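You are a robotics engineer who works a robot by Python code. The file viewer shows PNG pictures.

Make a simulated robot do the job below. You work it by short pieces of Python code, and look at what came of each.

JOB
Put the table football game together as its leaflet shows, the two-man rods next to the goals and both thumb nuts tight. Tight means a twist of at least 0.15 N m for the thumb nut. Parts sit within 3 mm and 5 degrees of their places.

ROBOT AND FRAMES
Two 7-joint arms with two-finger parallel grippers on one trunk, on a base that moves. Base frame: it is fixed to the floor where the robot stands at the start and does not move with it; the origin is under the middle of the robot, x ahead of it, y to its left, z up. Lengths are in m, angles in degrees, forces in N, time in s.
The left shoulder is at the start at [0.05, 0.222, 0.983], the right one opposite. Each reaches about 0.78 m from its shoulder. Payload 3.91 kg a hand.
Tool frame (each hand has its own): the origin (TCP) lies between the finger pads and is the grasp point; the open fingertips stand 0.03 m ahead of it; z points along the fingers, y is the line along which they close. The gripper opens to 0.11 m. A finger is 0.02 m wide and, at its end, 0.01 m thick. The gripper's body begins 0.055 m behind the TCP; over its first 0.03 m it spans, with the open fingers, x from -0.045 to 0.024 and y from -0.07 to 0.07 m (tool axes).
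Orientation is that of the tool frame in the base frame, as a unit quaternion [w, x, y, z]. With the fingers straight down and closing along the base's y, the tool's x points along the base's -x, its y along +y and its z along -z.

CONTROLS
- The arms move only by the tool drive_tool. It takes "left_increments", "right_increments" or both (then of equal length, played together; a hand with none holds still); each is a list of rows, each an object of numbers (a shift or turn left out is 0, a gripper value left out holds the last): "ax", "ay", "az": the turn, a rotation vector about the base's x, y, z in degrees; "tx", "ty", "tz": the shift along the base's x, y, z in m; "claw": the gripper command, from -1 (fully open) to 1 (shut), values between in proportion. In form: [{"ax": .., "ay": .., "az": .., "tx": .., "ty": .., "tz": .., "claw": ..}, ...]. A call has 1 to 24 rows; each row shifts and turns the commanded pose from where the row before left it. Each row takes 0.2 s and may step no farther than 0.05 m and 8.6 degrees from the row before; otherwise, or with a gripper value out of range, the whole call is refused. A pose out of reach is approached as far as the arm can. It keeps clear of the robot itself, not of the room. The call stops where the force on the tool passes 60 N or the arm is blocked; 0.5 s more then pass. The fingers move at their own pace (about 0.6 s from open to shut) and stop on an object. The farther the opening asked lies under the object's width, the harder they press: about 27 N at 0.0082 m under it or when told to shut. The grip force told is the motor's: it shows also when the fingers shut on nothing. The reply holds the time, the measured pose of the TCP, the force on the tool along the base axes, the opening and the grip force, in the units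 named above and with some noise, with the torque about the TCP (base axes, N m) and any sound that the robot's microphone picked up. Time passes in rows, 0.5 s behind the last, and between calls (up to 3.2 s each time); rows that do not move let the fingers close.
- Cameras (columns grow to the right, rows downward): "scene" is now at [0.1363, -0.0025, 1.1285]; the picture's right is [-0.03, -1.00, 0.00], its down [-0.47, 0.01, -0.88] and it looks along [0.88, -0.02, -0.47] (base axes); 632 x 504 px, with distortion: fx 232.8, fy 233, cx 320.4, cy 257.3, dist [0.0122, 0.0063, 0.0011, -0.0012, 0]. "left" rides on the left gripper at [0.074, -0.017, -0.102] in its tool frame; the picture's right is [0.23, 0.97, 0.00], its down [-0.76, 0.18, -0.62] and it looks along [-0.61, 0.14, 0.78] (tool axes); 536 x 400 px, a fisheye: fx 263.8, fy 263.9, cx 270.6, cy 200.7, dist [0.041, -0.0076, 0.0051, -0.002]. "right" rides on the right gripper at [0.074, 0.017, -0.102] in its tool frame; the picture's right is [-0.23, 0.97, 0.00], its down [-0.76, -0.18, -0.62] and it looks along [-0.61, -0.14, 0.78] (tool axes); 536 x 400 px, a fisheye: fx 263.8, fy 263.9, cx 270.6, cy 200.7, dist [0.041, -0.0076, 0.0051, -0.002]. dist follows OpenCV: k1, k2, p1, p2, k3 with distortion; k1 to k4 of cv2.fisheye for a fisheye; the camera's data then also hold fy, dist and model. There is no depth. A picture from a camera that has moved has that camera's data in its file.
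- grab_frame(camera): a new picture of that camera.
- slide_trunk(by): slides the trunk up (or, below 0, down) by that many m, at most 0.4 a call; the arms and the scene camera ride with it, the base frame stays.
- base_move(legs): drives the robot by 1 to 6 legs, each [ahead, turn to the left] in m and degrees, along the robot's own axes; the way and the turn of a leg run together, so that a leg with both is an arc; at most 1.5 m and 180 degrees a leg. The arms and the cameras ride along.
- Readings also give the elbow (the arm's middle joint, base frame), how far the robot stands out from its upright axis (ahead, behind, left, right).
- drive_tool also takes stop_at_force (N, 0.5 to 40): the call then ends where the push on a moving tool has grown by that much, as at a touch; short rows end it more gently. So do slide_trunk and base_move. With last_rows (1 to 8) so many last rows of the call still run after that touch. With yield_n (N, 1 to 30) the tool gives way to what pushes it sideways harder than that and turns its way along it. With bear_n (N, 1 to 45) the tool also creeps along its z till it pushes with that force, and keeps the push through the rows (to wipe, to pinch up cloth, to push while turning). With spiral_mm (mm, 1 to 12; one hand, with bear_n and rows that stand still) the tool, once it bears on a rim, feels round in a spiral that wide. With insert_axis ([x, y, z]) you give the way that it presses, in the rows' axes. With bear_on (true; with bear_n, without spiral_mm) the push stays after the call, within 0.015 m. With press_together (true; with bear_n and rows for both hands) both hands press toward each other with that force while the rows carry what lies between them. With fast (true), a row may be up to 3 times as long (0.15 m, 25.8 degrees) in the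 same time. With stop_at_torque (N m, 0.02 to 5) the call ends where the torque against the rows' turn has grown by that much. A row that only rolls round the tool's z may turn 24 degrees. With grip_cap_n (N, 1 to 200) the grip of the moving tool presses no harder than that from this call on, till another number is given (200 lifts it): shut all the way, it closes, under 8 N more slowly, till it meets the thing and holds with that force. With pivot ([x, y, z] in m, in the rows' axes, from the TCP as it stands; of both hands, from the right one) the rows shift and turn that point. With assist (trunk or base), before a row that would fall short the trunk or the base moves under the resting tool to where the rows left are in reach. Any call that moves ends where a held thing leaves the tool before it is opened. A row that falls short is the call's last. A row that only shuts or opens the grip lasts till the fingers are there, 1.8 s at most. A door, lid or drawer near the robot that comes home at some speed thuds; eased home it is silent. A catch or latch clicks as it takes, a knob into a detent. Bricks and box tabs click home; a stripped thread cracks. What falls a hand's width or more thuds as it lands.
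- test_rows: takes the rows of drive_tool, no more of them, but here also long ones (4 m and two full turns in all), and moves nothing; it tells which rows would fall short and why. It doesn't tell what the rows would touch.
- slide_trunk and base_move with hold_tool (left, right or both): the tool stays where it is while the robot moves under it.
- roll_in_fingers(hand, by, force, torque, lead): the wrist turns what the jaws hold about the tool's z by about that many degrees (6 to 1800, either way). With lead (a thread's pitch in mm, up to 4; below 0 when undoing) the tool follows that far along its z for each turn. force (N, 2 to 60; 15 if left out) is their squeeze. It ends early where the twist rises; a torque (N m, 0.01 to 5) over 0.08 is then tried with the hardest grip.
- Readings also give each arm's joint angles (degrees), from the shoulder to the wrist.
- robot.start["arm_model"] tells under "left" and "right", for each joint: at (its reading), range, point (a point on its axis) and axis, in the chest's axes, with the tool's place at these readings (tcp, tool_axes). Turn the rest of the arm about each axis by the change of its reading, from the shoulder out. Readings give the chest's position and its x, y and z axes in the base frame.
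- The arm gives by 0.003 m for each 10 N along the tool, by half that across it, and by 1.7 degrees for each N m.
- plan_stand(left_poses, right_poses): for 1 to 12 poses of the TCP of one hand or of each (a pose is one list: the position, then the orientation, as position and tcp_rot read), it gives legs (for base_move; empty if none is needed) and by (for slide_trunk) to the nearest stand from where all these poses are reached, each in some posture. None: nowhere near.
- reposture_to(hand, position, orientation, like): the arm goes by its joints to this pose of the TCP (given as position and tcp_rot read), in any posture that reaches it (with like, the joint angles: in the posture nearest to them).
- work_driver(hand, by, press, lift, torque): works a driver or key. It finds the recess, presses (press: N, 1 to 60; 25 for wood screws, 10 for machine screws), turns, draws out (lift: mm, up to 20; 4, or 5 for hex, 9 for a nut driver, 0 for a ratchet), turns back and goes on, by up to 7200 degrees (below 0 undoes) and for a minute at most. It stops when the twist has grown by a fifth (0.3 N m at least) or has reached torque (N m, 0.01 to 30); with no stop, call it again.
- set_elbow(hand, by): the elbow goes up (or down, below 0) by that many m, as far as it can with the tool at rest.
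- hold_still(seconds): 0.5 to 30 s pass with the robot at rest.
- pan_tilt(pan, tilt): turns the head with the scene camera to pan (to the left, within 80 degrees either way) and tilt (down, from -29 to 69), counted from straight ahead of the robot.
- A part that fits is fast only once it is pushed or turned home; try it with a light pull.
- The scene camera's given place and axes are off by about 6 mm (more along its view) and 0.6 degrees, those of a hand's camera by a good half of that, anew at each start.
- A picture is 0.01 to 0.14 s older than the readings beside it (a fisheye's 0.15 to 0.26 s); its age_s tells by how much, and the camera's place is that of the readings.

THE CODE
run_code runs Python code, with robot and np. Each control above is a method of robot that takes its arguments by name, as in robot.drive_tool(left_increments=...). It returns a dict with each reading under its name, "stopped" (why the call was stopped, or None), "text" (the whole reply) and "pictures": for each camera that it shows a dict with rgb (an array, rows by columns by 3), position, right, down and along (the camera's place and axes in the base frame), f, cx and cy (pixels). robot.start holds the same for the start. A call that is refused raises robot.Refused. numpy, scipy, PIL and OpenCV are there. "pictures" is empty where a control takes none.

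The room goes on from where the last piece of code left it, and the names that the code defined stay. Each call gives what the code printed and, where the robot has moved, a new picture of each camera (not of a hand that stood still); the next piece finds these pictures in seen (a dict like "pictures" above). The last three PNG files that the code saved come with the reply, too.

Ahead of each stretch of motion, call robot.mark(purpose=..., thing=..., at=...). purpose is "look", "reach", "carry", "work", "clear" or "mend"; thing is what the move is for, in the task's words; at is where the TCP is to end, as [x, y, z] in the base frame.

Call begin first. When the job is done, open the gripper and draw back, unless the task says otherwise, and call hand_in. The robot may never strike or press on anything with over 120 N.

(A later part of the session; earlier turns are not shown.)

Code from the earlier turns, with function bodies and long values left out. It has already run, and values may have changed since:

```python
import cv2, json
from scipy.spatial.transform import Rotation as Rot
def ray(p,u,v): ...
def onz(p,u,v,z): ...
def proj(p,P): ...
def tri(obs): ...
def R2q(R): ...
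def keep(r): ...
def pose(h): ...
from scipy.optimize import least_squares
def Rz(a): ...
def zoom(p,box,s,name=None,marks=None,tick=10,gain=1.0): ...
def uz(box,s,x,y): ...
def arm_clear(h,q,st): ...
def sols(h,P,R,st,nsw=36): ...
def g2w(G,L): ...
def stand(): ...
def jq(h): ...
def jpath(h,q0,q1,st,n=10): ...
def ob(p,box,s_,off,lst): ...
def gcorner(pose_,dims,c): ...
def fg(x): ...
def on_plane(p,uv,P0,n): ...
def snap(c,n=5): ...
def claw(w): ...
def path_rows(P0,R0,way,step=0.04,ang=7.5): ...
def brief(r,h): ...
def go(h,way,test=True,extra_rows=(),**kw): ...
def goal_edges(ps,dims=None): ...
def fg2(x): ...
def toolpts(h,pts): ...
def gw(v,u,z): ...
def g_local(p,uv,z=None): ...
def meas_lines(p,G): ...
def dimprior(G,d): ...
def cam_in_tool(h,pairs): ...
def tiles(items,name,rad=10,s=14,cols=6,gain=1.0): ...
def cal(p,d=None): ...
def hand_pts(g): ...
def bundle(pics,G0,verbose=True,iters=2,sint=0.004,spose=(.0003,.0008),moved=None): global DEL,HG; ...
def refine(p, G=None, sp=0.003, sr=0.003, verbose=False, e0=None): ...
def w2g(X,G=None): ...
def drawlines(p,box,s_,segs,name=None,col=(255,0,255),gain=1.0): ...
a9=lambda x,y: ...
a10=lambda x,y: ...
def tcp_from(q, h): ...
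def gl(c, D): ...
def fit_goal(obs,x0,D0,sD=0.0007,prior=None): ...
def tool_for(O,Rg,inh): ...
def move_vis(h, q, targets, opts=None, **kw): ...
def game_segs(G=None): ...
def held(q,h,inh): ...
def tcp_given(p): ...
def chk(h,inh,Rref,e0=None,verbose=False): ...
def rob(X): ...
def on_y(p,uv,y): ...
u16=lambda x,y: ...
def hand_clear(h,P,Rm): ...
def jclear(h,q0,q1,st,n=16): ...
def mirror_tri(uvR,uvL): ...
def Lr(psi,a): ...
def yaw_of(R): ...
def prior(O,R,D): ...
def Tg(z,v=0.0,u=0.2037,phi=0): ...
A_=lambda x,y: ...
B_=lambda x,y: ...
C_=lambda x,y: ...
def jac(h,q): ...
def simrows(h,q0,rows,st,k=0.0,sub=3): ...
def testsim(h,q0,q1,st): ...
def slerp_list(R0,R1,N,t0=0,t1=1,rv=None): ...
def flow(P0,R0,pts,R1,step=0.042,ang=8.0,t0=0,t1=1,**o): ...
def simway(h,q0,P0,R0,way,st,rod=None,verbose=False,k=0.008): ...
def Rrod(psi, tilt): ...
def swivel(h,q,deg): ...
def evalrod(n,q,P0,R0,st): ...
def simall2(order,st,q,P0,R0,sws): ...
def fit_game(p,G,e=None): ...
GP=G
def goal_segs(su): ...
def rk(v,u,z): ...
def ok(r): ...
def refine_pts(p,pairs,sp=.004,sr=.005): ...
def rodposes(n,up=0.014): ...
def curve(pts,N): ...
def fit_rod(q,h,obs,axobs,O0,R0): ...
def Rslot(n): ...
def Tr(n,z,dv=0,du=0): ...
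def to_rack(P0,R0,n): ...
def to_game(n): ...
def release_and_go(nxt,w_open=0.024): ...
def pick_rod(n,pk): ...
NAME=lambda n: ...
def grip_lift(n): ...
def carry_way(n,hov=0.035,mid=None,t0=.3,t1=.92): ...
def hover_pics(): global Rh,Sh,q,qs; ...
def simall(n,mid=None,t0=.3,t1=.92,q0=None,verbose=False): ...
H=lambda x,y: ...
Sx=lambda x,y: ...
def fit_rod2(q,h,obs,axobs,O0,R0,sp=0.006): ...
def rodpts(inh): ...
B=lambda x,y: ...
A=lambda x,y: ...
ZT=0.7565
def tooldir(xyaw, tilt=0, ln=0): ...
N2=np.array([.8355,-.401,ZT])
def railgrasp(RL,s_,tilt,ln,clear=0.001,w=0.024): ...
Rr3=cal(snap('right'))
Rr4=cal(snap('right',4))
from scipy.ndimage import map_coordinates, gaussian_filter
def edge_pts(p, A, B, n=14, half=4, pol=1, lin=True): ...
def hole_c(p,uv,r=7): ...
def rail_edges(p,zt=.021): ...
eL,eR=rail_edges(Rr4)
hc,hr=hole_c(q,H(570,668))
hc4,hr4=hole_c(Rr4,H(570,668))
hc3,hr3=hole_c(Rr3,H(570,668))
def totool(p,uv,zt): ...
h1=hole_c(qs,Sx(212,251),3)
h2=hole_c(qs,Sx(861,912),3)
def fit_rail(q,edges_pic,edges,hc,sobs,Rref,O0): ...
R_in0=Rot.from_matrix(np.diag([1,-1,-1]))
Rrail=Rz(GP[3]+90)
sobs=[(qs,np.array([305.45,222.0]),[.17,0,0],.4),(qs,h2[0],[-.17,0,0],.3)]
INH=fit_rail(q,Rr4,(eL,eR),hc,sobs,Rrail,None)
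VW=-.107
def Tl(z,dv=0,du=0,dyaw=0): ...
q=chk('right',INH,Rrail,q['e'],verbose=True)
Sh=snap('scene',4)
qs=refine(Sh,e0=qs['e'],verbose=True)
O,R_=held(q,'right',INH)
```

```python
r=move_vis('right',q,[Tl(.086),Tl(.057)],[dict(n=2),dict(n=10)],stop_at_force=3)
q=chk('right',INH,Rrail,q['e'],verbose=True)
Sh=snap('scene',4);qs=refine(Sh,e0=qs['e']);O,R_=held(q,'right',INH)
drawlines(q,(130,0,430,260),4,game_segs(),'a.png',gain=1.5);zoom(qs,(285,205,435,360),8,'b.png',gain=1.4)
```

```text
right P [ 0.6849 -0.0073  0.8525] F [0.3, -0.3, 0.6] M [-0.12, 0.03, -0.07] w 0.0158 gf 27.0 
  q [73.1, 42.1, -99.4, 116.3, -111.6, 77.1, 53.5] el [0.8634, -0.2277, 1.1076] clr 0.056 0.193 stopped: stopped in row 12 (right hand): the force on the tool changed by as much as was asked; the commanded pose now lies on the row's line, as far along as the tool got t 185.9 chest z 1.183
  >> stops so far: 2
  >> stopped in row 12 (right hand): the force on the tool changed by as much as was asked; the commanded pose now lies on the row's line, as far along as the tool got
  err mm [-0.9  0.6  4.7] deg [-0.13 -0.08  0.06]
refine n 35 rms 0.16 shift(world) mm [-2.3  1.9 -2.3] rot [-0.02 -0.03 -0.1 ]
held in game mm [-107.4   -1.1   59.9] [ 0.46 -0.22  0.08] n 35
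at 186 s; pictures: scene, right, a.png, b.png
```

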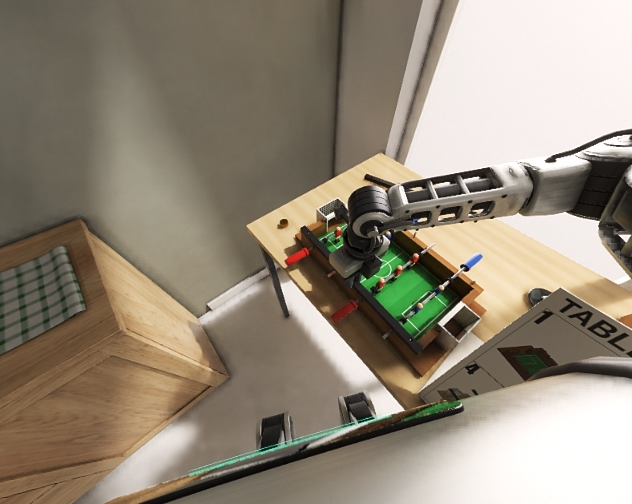

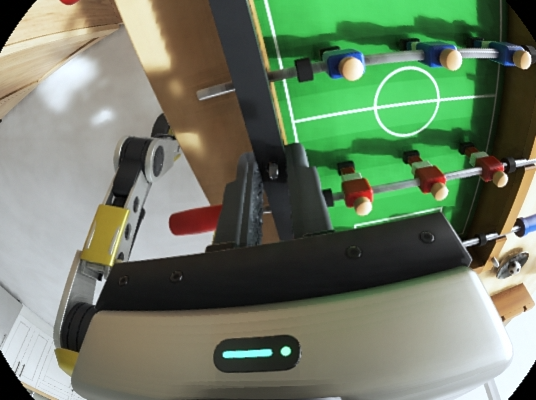

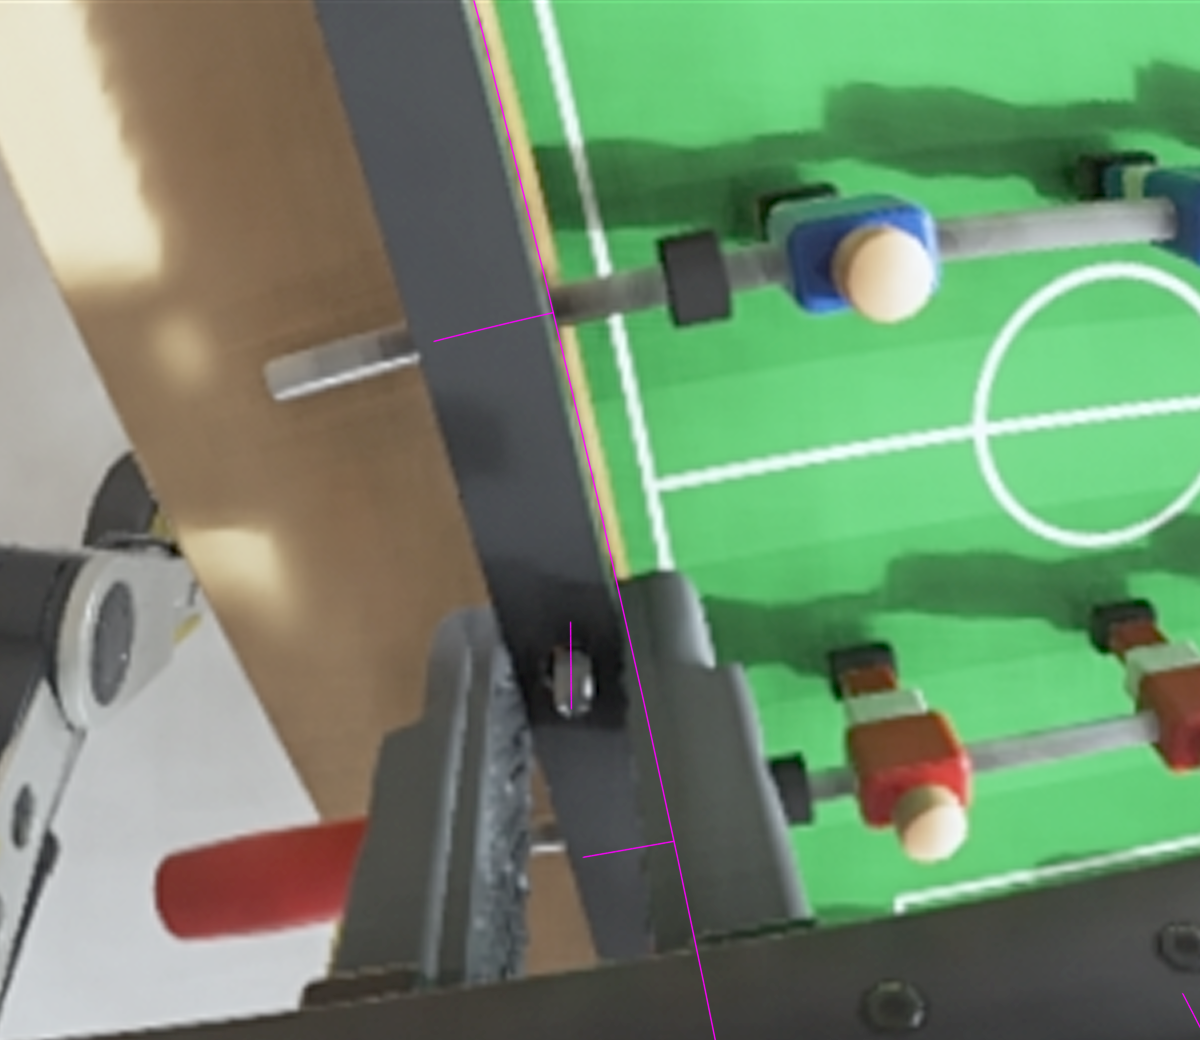

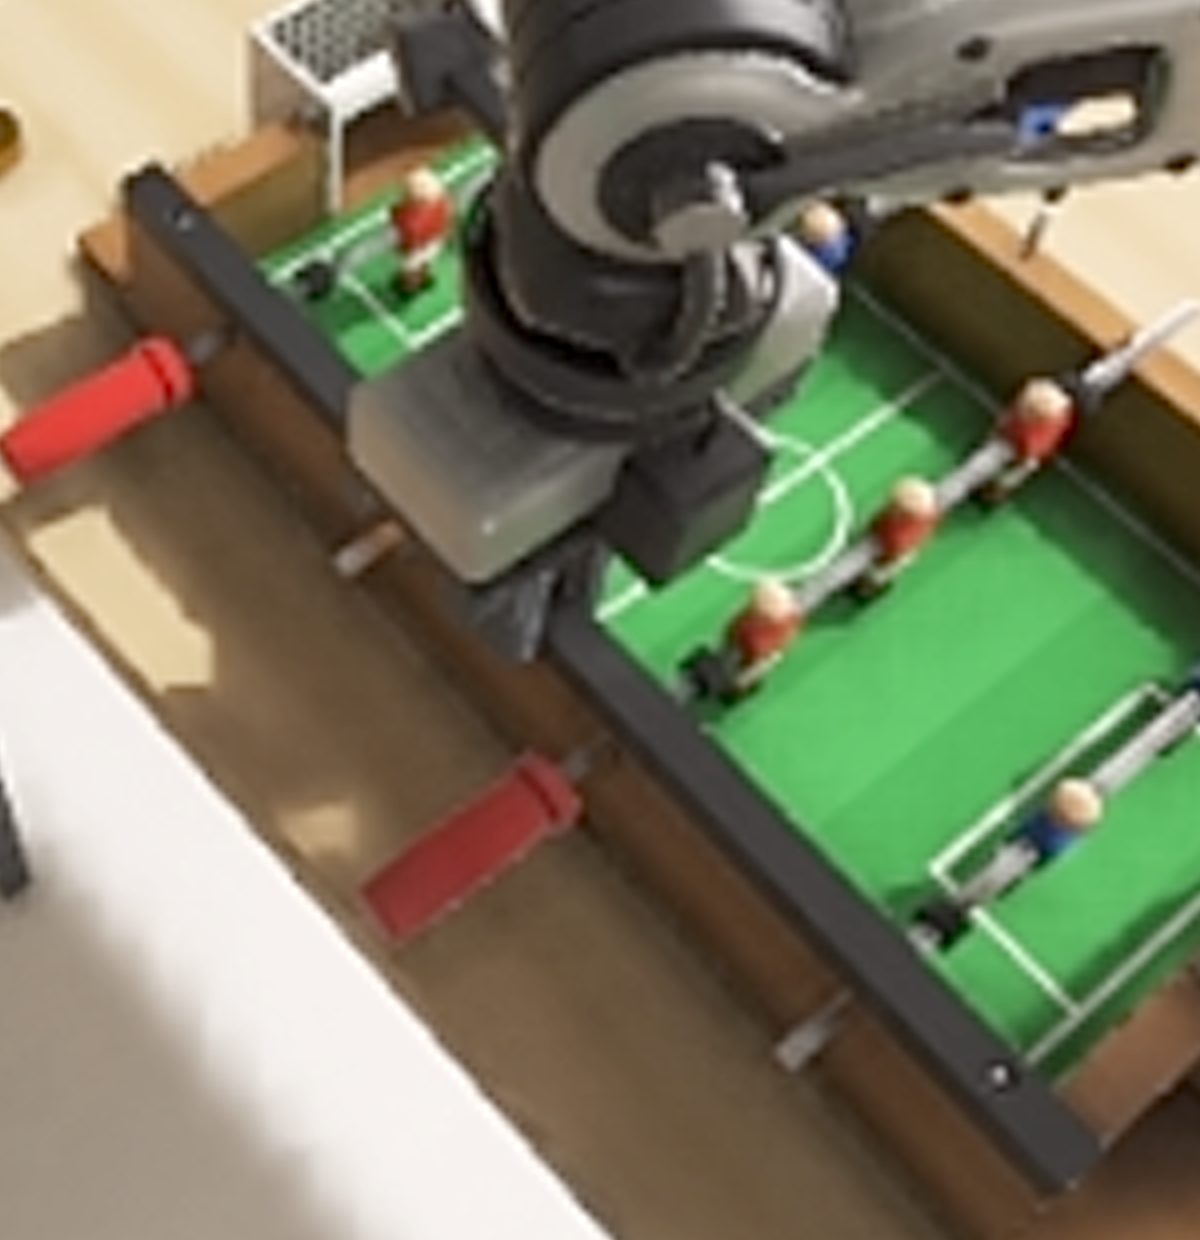

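```python
from PIL import Image
best=None
TL,TR,BL,BR=map(np.array,([.757,-.258,1.02],[.707,-.674,1.02],[.609,-.242,.757],[.554,-.654,.757]))
cands=[]
for k in ['S1','S2','S3','S4','R4','S5','R5','S6','R6','S7','S10','S11','S13','S14','S15','S16','R17','R18','R19','S20','R20','S21','R21']:
    p=globals()[k];p=cal(p) if k[0]!='S' else p
    uv=proj(p,[TL,TR,BR,BL]);h_,w_=p['rgb'].shape[:2]
    ins=((uv[:,0]>0)&(uv[:,0]<w_)&(uv[:,1]>0)&(uv[:,1]<h_)).sum()
    ar=cv2.contourArea(uv.astype(np.float32));cands.append((ins,round(ar),k))
print(sorted(cands,reverse=True)[:8])
def rect(p,name,W=1300,Hh=950):
    a,b=np.meshgrid(np.linspace(-.02,1.02,W),np.linspace(-.02,1.02,Hh))
    X=(TL*(1-a[...,None])+TR*a[...,None])*(1-b[...,None])+(BL*(1-a[...,None])+BR*a[...,None])*b[...,None]
    uv=proj(p,X.reshape(-1,3)).reshape(Hh,W,2).astype(np.float32)
    Image.fromarray(cv2.remap(np.clip(p['rgb']*1.2,0,255).astype(np.uint8),uv[...,0],uv[...,1],cv2.INTER_CUBIC)).save(name)
for (i,ar,k),nm in zip(sorted(cands,reverse=True)[:2],('a.png','b.png')): rect(globals()[k],nm)
```

```text
[(np.int64(4), 34198, 'S16'), (np.int64(4), 33853, 'S6'), (np.int64(4), 33825, 'S15'), (np.int64(4), 33700, 'S11'), (np.int64(4), 33695, 'S13'), (np.int64(4), 33693, 'S10'), (np.int64(4), 33689, 'S14'), (np.int64(4), 33539, 'S7')]
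at 186 s; pictures: a.png, b.png
```

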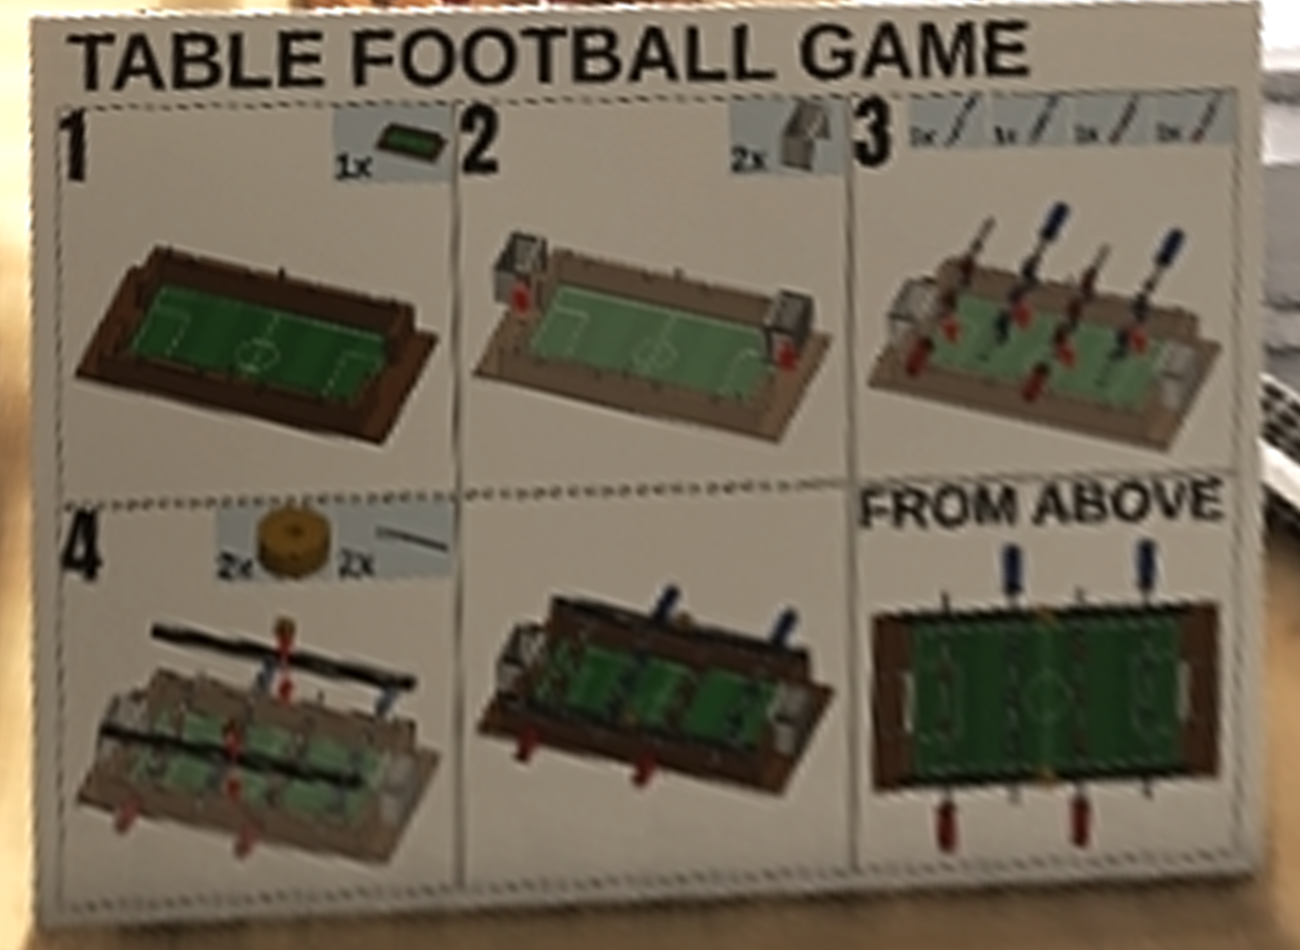

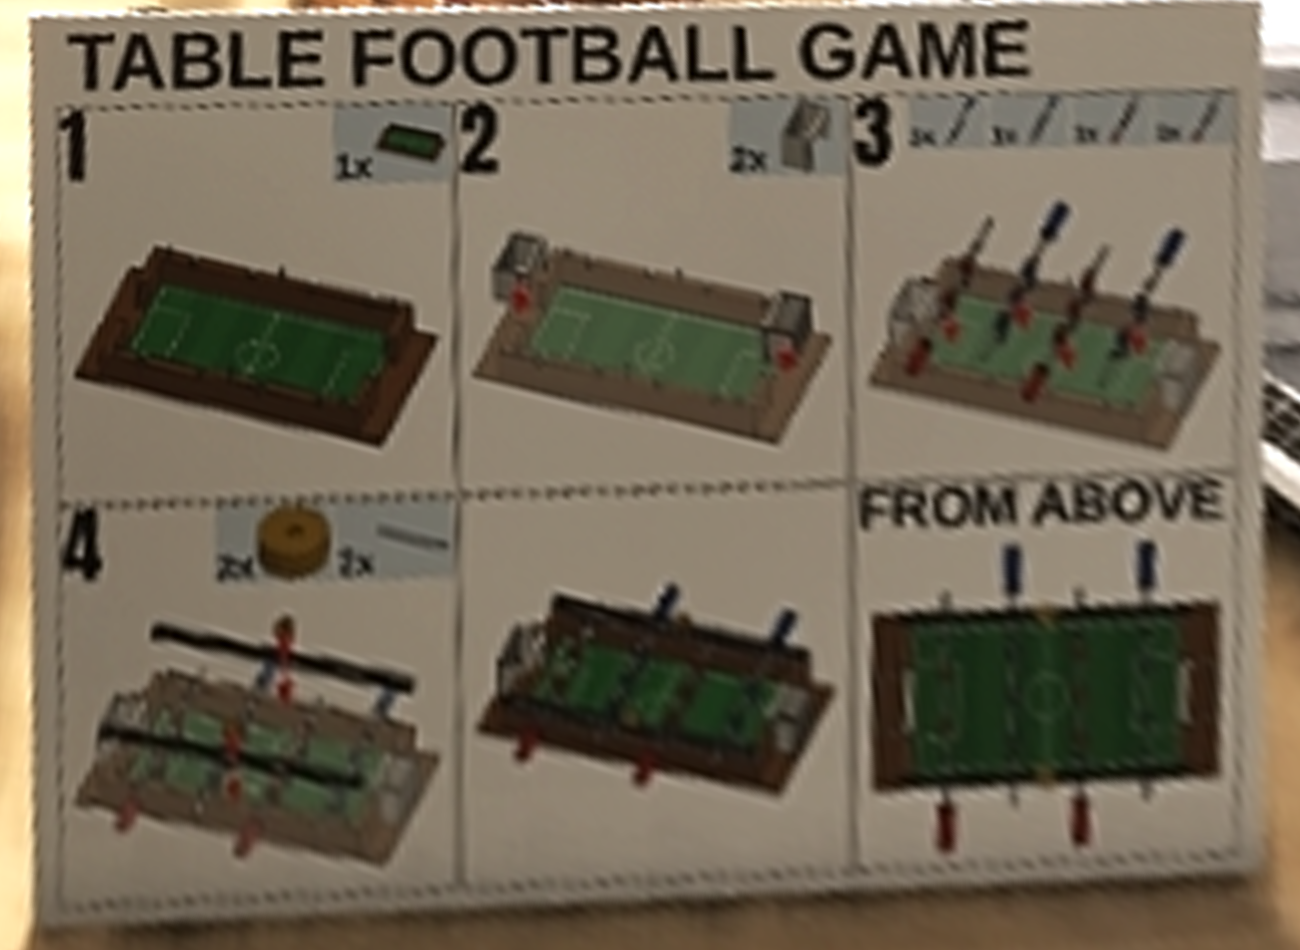

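```python
st=stand();P0,R0=pose('right');up=P0+[0,0,.065]
q1=simrows('right',jq('right'),[dict(tz=.065)],st,0.008)[-1];print(q1.round())
for hz in(.085,.10):
  print('hover',hz)
  o=[x for x in sols('right',N2+[0,0,.032+hz],tooldir(0),st,72) if x[2]>0.01 and x[4][1]>60 and 0<x[4][0]<110 and -140<x[4][4]<0]
  for x in sorted(o,key=lambda x:x[5][1]):
    qd=simrows('right',x[4],[dict(tz=-hz/3)]*3,st,0.008)[-1]
    print('   m%d a%.3f h%.3f'%x[1:4],np.round(x[4]).astype(int),x[5].round(2),'path',jclear('right',q1,x[4],st).round(3),'down',qd.round(),'%.3f'%arm_clear('right',qd,st)[0])
```

```text
[  80.   44.  -95.  121. -103.   84.   54.]
hover 0.085
   m8 a0.028 h0.050 [  96  138 -119  128 -110   74   50] [ 0.64 -0.6   1.15] path [0.028 0.05 ] down [ 102.  132. -139.  118. -119.   61.   53.] -0.013
   m10 a0.035 h0.050 [  91  136 -118  128 -108   69   51] [ 0.65 -0.6   1.17] path [0.035 0.05 ] down [  97.  128. -138.  118. -117.   56.   56.] -0.002
   m6 a0.020 h0.050 [ 101  140 -120  128 -111   78   48] [ 0.63 -0.6   1.13] path [0.02 0.05] down [ 107.  136. -139.  118. -120.   65.   50.] -0.025
   m12 a0.040 h0.050 [  85  134 -116  128 -106   65   53] [ 0.66 -0.59  1.19] path [0.04 0.05] down [  91.  124. -136.  118. -116.   51.   59.] 0.007
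   m4 a0.011 h0.050 [ 106  143 -121  128 -113   82   46] [ 0.63 -0.59  1.11] path [0.011 0.05 ] down [ 111.  140. -139.  118. -122.   69.   47.] -0.037
   m14 a0.044 h0.050 [  79  132 -114  128 -105   60   54] [ 0.67 -0.59  1.21] path [0.044 0.05 ] down [  84.  121. -134.  118. -115.   46.   62.] 0.015
   m15 a0.047 h0.050 [  73  131 -112  128 -104   56   55] [ 0.69 -0.58  1.23] path [0.047 0.05 ] down [  77.  118. -131.  118. -114.   42.   65.] 0.021
   m15 a0.048 h0.050 [  67  129 -109  128 -102   52   57] [ 0.7  -0.58  1.25] path [0.042 0.047] down [  70.  115. -127.  118. -114.   38.   68.] 0.026
   m15 a0.049 h0.050 [  60  128 -106  128 -101   47   58] [ 0.71 -0.57  1.26] path [0.035 0.042] down [  62.  113. -122.  118. -114.   34.   70.] 0.029
   m15 a0.050 h0.050 [  53  127 -103  128 -100   43   59] [ 0.72 -0.56  1.28] path [0.029 0.038] down [  54.  111. -117.  118. -114.   31.   73.] 0.032
   m15 a0.050 h0.050 [ 45 126 -99 128 -99  38  60] [ 0.73 -0.54  1.29] path [0.023 0.034] down [  46.  110. -112.  118. -115.   28.   75.] 0.034
   m15 a0.050 h0.050 [ 38 125 -95 128 -98  34  61] [ 0.74 -0.53  1.3 ] path [0.017 0.03 ] down [  39.  109. -106.  118. -115.   26.   78.] 0.035
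   m15 a0.050 h0.050 [ 30 125 -91 128 -96  29  62] [ 0.75 -0.51  1.32] path [0.012 0.026] down [  31.  109. -101.  118. -116.   24.   81.] 0.036
   m15 a0.050 h0.050 [ 22 125 -87 128 -95  25  63] [ 0.76 -0.5   1.33] path [0.007 0.023] down [  25.  108.  -96.  118. -117.   22.   83.] 0.037
   m15 a0.050 h0.050 [ 15 125 -83 128 -94  20  64] [ 0.78 -0.48  1.33] path [0.004 0.021] down [  18.  108.  -91.  118. -119.   20.   86.] 0.038
   m15 a0.050 h0.050 [  7 126 -79 128 -93  16  65] [ 0.79 -0.46  1.34] path [0.    0.019] down [  13.  108.  -87.  118. -120.   18.   88.] 0.039
hover 0.1
   m7 a0.036 h0.050 [  96  139 -116  129 -108   77   49] [ 0.64 -0.6   1.15] path [0.036 0.05 ] down [ 103.  133. -139.  118. -119.   61.   52.] -0.015
   m9 a0.043 h0.050 [  91  137 -114  129 -106   72   50] [ 0.65 -0.6   1.17] path [0.043 0.05 ] down [  98.  129. -138.  118. -118.   57.   55.] -0.004
   m5 a0.028 h0.050 [ 101  141 -117  129 -109   81   47] [ 0.63 -0.6   1.13] path [0.028 0.05 ] down [ 108.  137. -139.  118. -121.   66.   49.] -0.028
   m11 a0.048 h0.050 [  85  136 -113  129 -105   68   52] [ 0.66 -0.6   1.19] path [0.048 0.05 ] down [  92.  125. -137.  118. -116.   52.   58.] 0.006
   m3 a0.018 h0.050 [ 106  143 -117  129 -111   85   46] [ 0.62 -0.59  1.11] path [0.018 0.05 ] down [ 112.  140. -139.  118. -123.   70.   47.] -0.040
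   m12 a0.052 h0.050 [  79  134 -111  129 -103   63   53] [ 0.67 -0.59  1.21] path [0.052 0.05 ] down [  85.  121. -134.  118. -115.   47.   61.] 0.014
   m14 a0.055 h0.050 [  73  133 -109  129 -102   59   54] [ 0.68 -0.59  1.23] path [0.053 0.05 ] down [  78.  118. -131.  118. -114.   42.   64.] 0.021
   m14 a0.056 h0.050 [  67  131 -106  129 -100   54   55] [ 0.69 -0.58  1.25] path [0.046 0.047] down [  70.  115. -127.  118. -114.   38.   67.] 0.025
   m14 a0.057 h0.050 [  60  130 -103  129  -99   50   56] [ 0.7  -0.57  1.27] path [0.039 0.042] down [  63.  113. -123.  118. -114.   35.   70.] 0.029
   m14 a0.057 h0.050 [  53  129 -100  129  -97   45   57] [ 0.71 -0.56  1.28] path [0.033 0.038] down [  55.  111. -118.  118. -114.   32.   73.] 0.031
   m14 a0.057 h0.050 [ 46 128 -97 129 -96  41  58] [ 0.72 -0.55  1.3 ] path [0.027 0.034] down [  47.  110. -112.  118. -115.   29.   75.] 0.033
   m14 a0.057 h0.050 [ 39 128 -94 129 -94  36  58] [ 0.73 -0.53  1.31] path [0.021 0.03 ] down [  40.  109. -107.  118. -115.   26.   78.] 0.035
   m14 a0.057 h0.050 [ 32 128 -90 129 -93  32  59] [ 0.74 -0.52  1.32] path [0.015 0.027] down [  33.  109. -102.  118. -116.   24.   80.] 0.036
   m14 a0.057 h0.050 [ 25 128 -87 129 -91  27  59] [ 0.75 -0.5   1.34] path [0.01  0.023] down [  26.  108.  -97.  118. -117.   22.   83.] 0.037
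   m14 a0.057 h0.050 [ 17 128 -84 129 -89  22  59] [ 0.76 -0.49  1.34] path [0.006 0.021] down [  20.  108.  -92.  118. -119.   20.   85.] 0.038
   m14 a0.057 h0.050 [ 10 129 -80 129 -87  18  59] [ 0.77 -0.47  1.35] path [0.003 0.02 ] down [  14.  108.  -87.  118. -120.   19.   88.] 0.039
   m14 a0.057 h0.050 [  3 130 -77 129 -83  13  57] [ 0.78 -0.45  1.36] path [-0.001  0.018] down [   8.  108.  -83.  118. -122.   17.   91.] 0.039
at 186 s; pictures: none, as the robot has not moved
```

```python
hz=.10;Pn2=N2+[0,0,.032+hz]
o=[x for x in sols('right',Pn2,tooldir(0),st,144) if x[4][1]>60 and 55<x[4][0]<66 and -140<x[4][4]<0]
qN=o[0][4];print([x[4].round() for x in o])
jpath('right',q1,qN,st,12)
```

```text
[array([  57.,  130., -102.,  129.,  -98.,   48.,   56.]), array([  60.,  130., -103.,  129.,  -99.,   50.,   56.]), array([  64.,  131., -105.,  129.,  -99.,   52.,   55.])]
   [ 0.69 -0.01  0.92] z [ 0.    0.01 -1.  ] el [ 0.87 -0.23  1.14] clr 0.08 0.20
   [ 0.71 -0.03  0.9 ] z [-0.04 -0.   -1.  ] el [ 0.88 -0.27  1.14] clr 0.08 0.17
   [ 0.73 -0.06  0.89] z [-0.07 -0.01 -1.  ] el [ 0.88 -0.3   1.14] clr 0.08 0.15
   [ 0.75 -0.09  0.88] z [-0.1  -0.01 -0.99] el [ 0.88 -0.34  1.14] clr 0.06 0.12
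   [ 0.77 -0.12  0.87] z [-0.12 -0.01 -0.99] el [ 0.87 -0.38  1.15] clr 0.05 0.10
   [ 0.79 -0.15  0.86] z [-0.14 -0.   -0.99] el [ 0.86 -0.41  1.16] clr 0.05 0.08
   [ 0.8  -0.18  0.86] z [-0.14  0.   -0.99] el [ 0.85 -0.45  1.17] clr 0.04 0.06
   [ 0.81 -0.22  0.86] z [-0.14  0.01 -0.99] el [ 0.83 -0.48  1.18] clr 0.04 0.04
   [ 0.82 -0.25  0.86] z [-0.13  0.02 -0.99] el [ 0.81 -0.5   1.2 ] clr 0.04 0.04
   [ 0.83 -0.29  0.86] z [-0.11  0.02 -0.99] el [ 0.79 -0.52  1.21] clr 0.05 0.05
   [ 0.83 -0.33  0.87] z [-0.08  0.02 -1.  ] el [ 0.76 -0.54  1.23] clr 0.05 0.05
   [ 0.84 -0.37  0.88] z [-0.04  0.01 -1.  ] el [ 0.73 -0.56  1.25] clr 0.05 0.05
   [ 0.84 -0.4   0.89] z [ 0. -0. -1.] el [ 0.7  -0.57  1.28] clr 0.06 0.05
at 186 s; pictures: none, as the robot has not moved
```

```python
qN=o[1][4]
mid=np.array([.875,-.24,.935]);Rm_=tooldir(25)
w=flow(up,R0,[np.array([.74,-.04,.935]),np.array([.84,-.14,.94]),mid],Rm_,step=.044)
q2=simway('right',q1,up,R0,w,st,verbose=True)
jpath('right',q2,qN,st,8)
```

```text
rows 8 arm 0.084@0 hand 0.070 rod 9.000 jm 19(j4) dq 8 err 0.002 end [ 79. 103. -93. 125. -96.  77.  54.]
    [  81.   51.  -93.  123. -101.   84.   55.] [0.084 0.178]
    [  82.   59.  -93.  124. -100.   84.   55.] [0.088 0.157]
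    [ 82.  66. -92. 124. -99.  83.  55.] [0.091 0.135]
    [ 82.  74. -92. 124. -98.  83.  55.] [0.094 0.116]
    [ 81.  81. -92. 124. -97.  82.  54.] [0.097 0.1  ]
    [ 81.  88. -92. 125. -97.  81.  54.] [0.1   0.086]
    [ 80.  96. -93. 125. -97.  79.  54.] [0.101 0.076]
    [ 79. 103. -93. 125. -96.  77.  54.] [0.103 0.07 ]
   [ 0.88 -0.24  0.93] z [-0. -0. -1.] el [ 0.8  -0.51  1.19] clr 0.10 0.07
   [ 0.87 -0.26  0.92] z [-0.01  0.   -1.  ] el [ 0.79 -0.52  1.2 ] clr 0.10 0.07
   [ 0.87 -0.28  0.91] z [-0.02  0.01 -1.  ] el [ 0.78 -0.53  1.2 ] clr 0.09 0.07
   [ 0.86 -0.3   0.91] z [-0.03  0.01 -1.  ] el [ 0.76 -0.54  1.21] clr 0.08 0.06
   [ 0.86 -0.32  0.9 ] z [-0.03  0.01 -1.  ] el [ 0.75 -0.55  1.22] clr 0.08 0.06
   [ 0.85 -0.34  0.89] z [-0.03  0.01 -1.  ] el [ 0.74 -0.56  1.23] clr 0.07 0.06
   [ 0.85 -0.36  0.89] z [-0.02  0.01 -1.  ] el [ 0.72 -0.56  1.24] clr 0.07 0.06
   [ 0.84 -0.38  0.89] z [-0.01  0.01 -1.  ] el [ 0.71 -0.57  1.25] clr 0.06 0.05
   [ 0.84 -0.4   0.89] z [ 0. -0. -1.] el [ 0.7  -0.57  1.27] clr 0.06 0.05
at 186 s; pictures: none, as the robot has not moved
```

```python
robot.mark(purpose='clear',thing='rail (on the near wall)',at=up.tolist())
ok(go('right',[(P0,R0,dict(claw=claw(.036),n=2)),(P0+[0,0,.025],R0,dict(n=1))]))
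robot.mark(purpose='reach',thing='thumb nut',at=(N2+[0,0,.032]).tolist())
w=flow(*pose('right'),[P0+[0.005,-.003,.06],np.array([.75,-.05,.935]),np.array([.84,-.14,.94]),mid],Rm_,step=.042,t0=.1)
ok(go('right',w))
jpath('right',jq('right'),qN,stand(),4)
S=snap('scene');qs=refine(S,e0=qs['e']);drawlines(qs,(270,180,490,390),6,game_segs(),'b.png',gain=1.2)
```

```text
right P [ 0.685  -0.0083  0.8773] F [0.6, -0.3, 0.5] M [-0.02, 0.02, 0.0] w 0.0355 gf 0.1 
  q [75.5, 43.0, -97.5, 119.0, -109.1, 79.8, 54.2] el [0.8665, -0.2287, 1.1218] clr 0.064 0.193 stopped: None t 187.2 chest z 1.183
  >> stops so far: 2
  err mm [ 0.1 -1.  -0.2] deg [ 0.38 -0.28 -0.16]
right P [ 0.8745 -0.2408  0.9348] F [0.3, -0.3, 0.2] M [0.01, 0.01, 0.01] w 0.0355 gf 0.0 
  q [77.6, 103.8, -91.7, 126.2, -95.8, 76.9, 54.2] el [0.7991, -0.5158, 1.1925] clr 0.101 0.068 stopped: None t 189.4 chest z 1.18
  >> stops so far: 2
  err mm [-0.5 -0.8 -0.2] deg [ 0.27 -0.17 -0.18]
   [ 0.87 -0.24  0.93] z [ 0.  0. -1.] el [ 0.8  -0.51  1.19] clr 0.10 0.07
   [ 0.87 -0.28  0.91] z [-0.02  0.01 -1.  ] el [ 0.78 -0.53  1.2 ] clr 0.09 0.06
   [ 0.86 -0.32  0.9 ] z [-0.03  0.01 -1.  ] el [ 0.75 -0.55  1.22] clr 0.08 0.06
   [ 0.85 -0.36  0.89] z [-0.02  0.01 -1.  ] el [ 0.72 -0.56  1.24] clr 0.07 0.06
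   [ 0.84 -0.4   0.89] z [ 0. -0. -1.] el [ 0.7  -0.57  1.26] clr 0.06 0.05
at 189 s; pictures: scene, right, b.png
```

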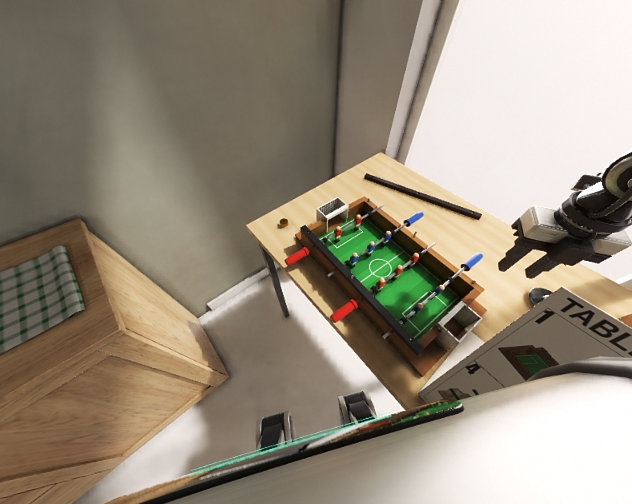

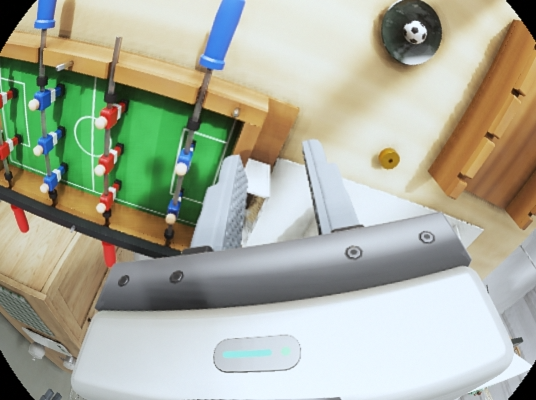

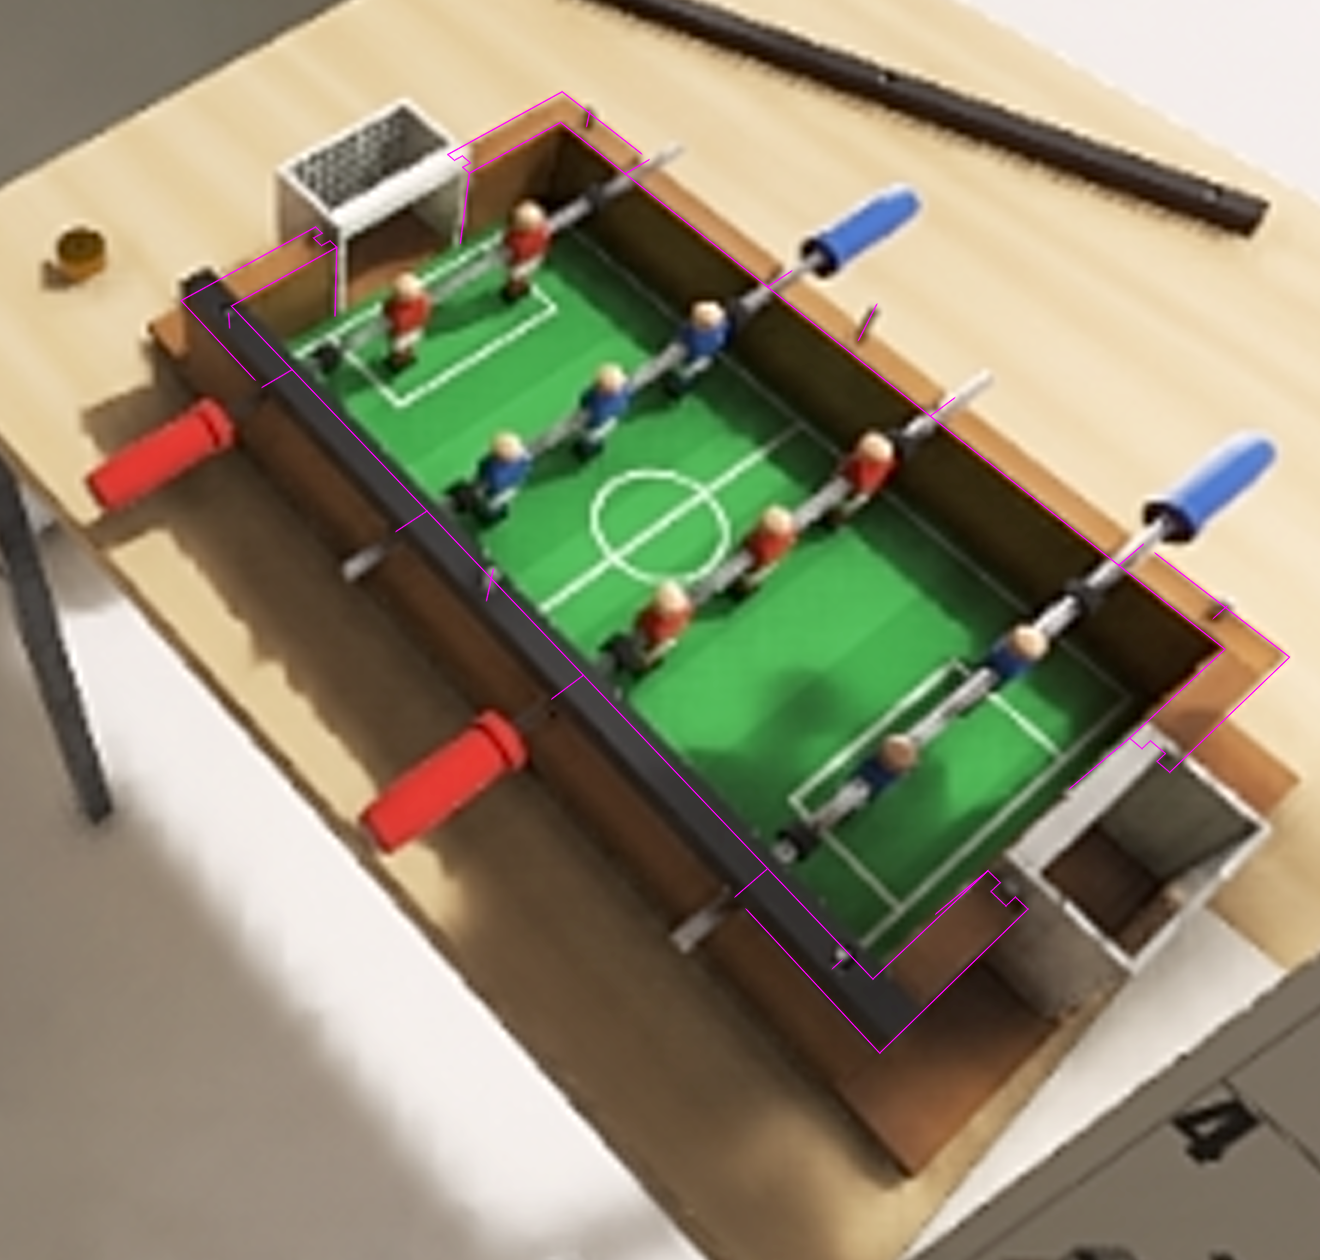

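```python
Rm1=refine(snap('right',3),verbose=True);zoom(Rm1,(360,130,420,190),14,'b.png',marks=proj(Rm1,[N2,N2+[0,0,.012]]))
r=ok(keep(robot.reposture_to(hand='right',position=Pn2.tolist(),orientation=list(map(float,R2q(tooldir(0)))),like=list(map(float,qN)))));brief(r,'right')
Rm2=cal(snap('right',3));zoom(Rm2,(190,40,350,200),7,'a.png',marks=proj(Rm2,[N2,N2+[0,0,.012]]))
```

```text
refine n 47 rms 0.10 shift(world) mm [-1.9  3.6 -0.3] rot [-0.1   0.04  0.45]
right P [ 0.8358 -0.4004  0.8876] F [-0.4, -0.4, -0.5] M [-0.01, 0.0, -0.01] w 0.0355 gf 0.0 
  q [57.8, 130.0, -102.9, 129.3, -98.2, 47.7, 55.8] el [0.6981, -0.5686, 1.2758] clr 0.056 0.050 stopped: None t 190.8 chest z 1.1825
  >> stops so far: 2
at 191 s; pictures: scene, right, b.png, a.png
```

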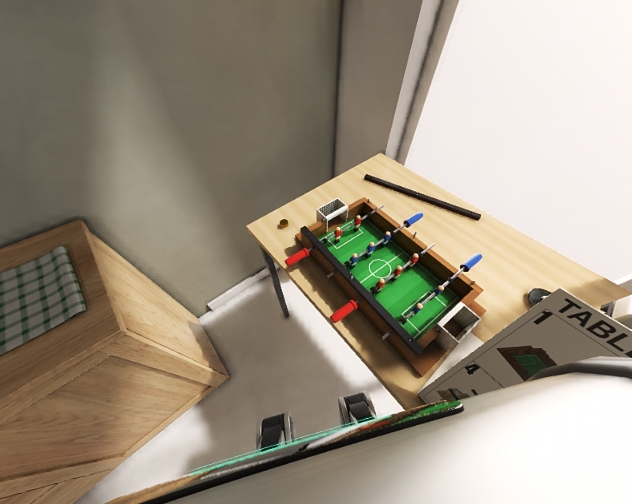

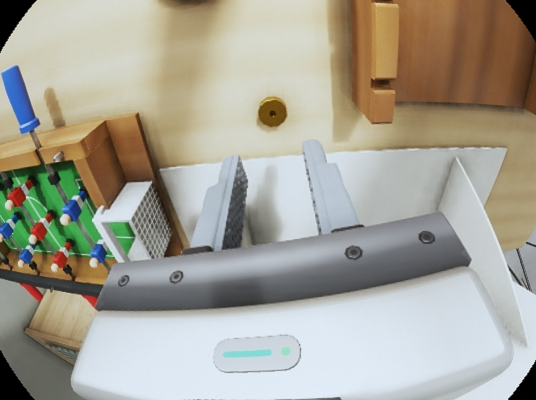

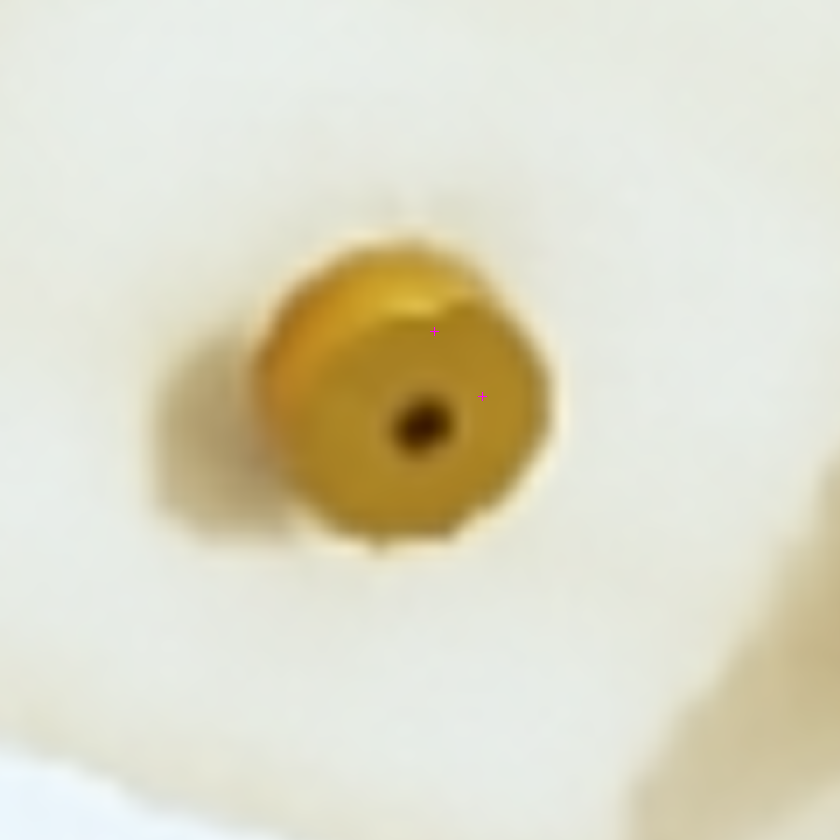

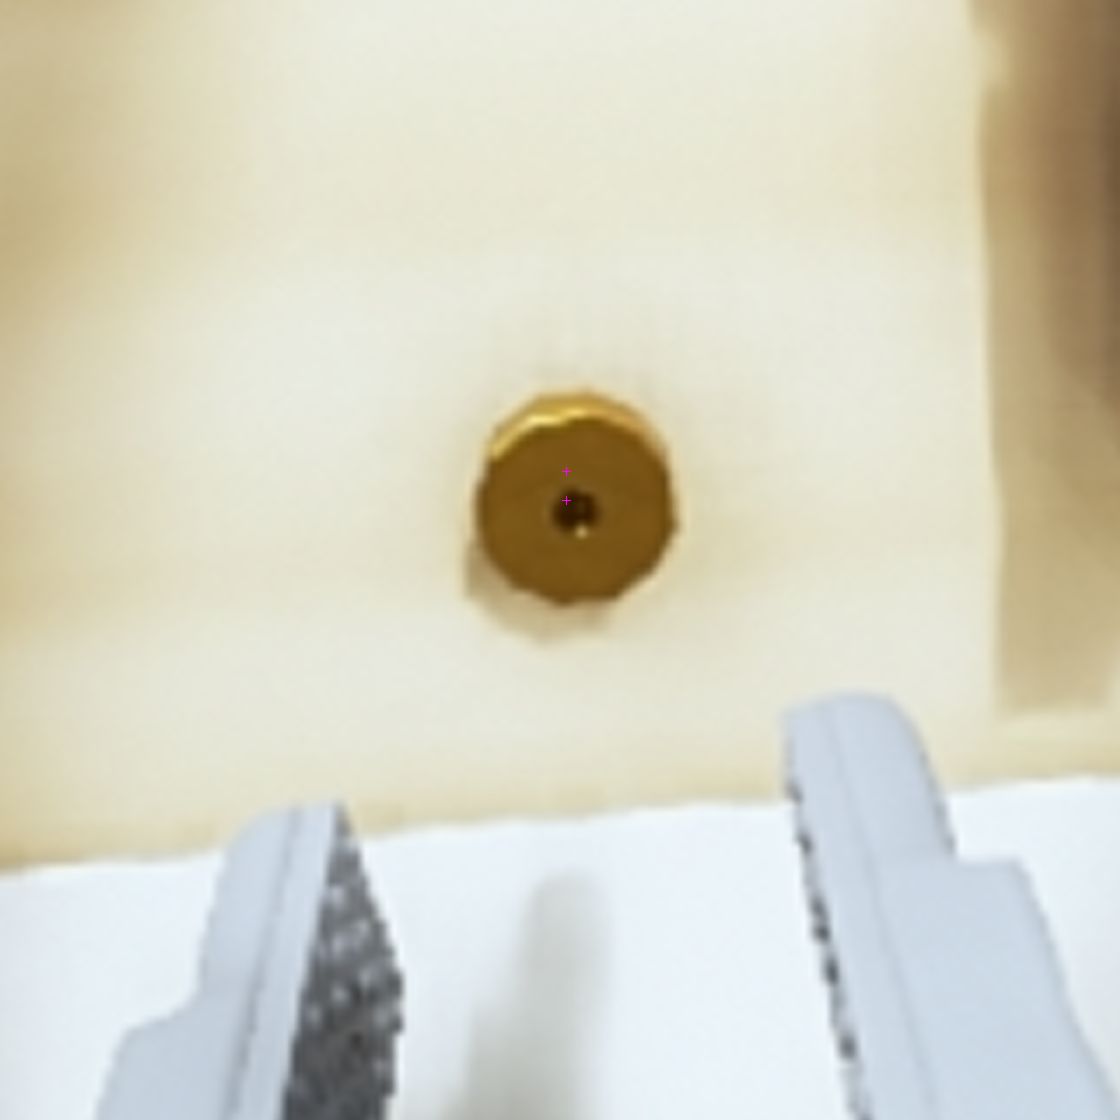

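```python
Z7=lambda x,y:uz((190,40),7,x,y)
c_=onz(Rm2,*Z7(576,511),ZT+.012);print(c_,'dia',np.linalg.norm(onz(Rm2,*Z7(475,511),ZT+.012)-onz(Rm2,*Z7(678,515),ZT+.012)))
print('tri',tri([(Rm1,uz((360,130),14,422,426)),(Rm2,Z7(576,511))]))
Rt0=tooldir(0)
ok(move_vis('right',Rm2,[(np.r_[c_[:2],ZT+.0335+.035],Rt0)],[dict(n=3)]))
Rm3=cal(snap('right',3));zoom(Rm3,(190,40,350,200),7,'a.png',marks=proj(Rm3,[c_]))
qd=simrows('right',jq('right'),[dict(tz=-.012)]*3,stand(),0.008)[-1];print(qd.round(),arm_clear('right',qd,stand()))
```

```text
[ 0.8338 -0.4019  0.7685] dia 0.025605093588184386
Traceback (most recent call last):
  File "code146", line 3, in <module>
    print('tri',tri([(Rm1,uz((360,130),14,422,426)),(Rm2,Z7(576,511))]))
                ~~~^^^^^^^^^^^^^^^^^^^^^^^^^^^^^^^^^^^^^^^^^^^^^^^^^^^^
  File "code2", line 19, in tri
    for p,u,v in obs:
        ^^^^^
ValueError: not enough values to unpack (expected 3, got 2)
at 191 s; pictures: none, as the robot has not moved
```

```python
print('tri',tri([(Rm1,*uz((360,130),14,422,426)),(Rm2,*Z7(576,511))]))
Rt0=tooldir(0)
ok(move_vis('right',Rm2,[(np.r_[c_[:2],ZT+.0335+.035],Rt0)],[dict(n=3)]))
Rm3=cal(snap('right',3));zoom(Rm3,(190,40,350,200),7,'a.png',marks=proj(Rm3,[c_]))
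qd=simrows('right',jq('right'),[dict(tz=-.012)]*3,stand(),0.008)[-1];print(qd.round(),arm_clear('right',qd,stand()))
```

```text
tri (array([ 0.8297, -0.4011,  0.7614]), [array([ 0.4, -1.1]), array([0.2, 1.7])])
right P [ 0.8344 -0.4008  0.8244] F [0.6, 0.6, -0.1] M [0.0, 0.04, 0.0] w 0.0355 gf 0.0 
  q [58.4, 119.2, -114.3, 123.0, -108.9, 38.5, 65.6] el [0.7449, -0.5517, 1.2447] clr 0.033 0.049 stopped: None t 191.9 chest z 1.1825
  >> stops so far: 2
  err mm [-0.4 -0.9  0.1] deg [ 0.13  0.31 -0.3 ]
[  59.  112. -121.  118. -114.   33.   72.] (np.float64(0.028992201792876378), np.float64(0.054214762772293104), array([ 0.7692, -0.5391,  1.2238]))
at 192 s; pictures: scene, right, a.png
```

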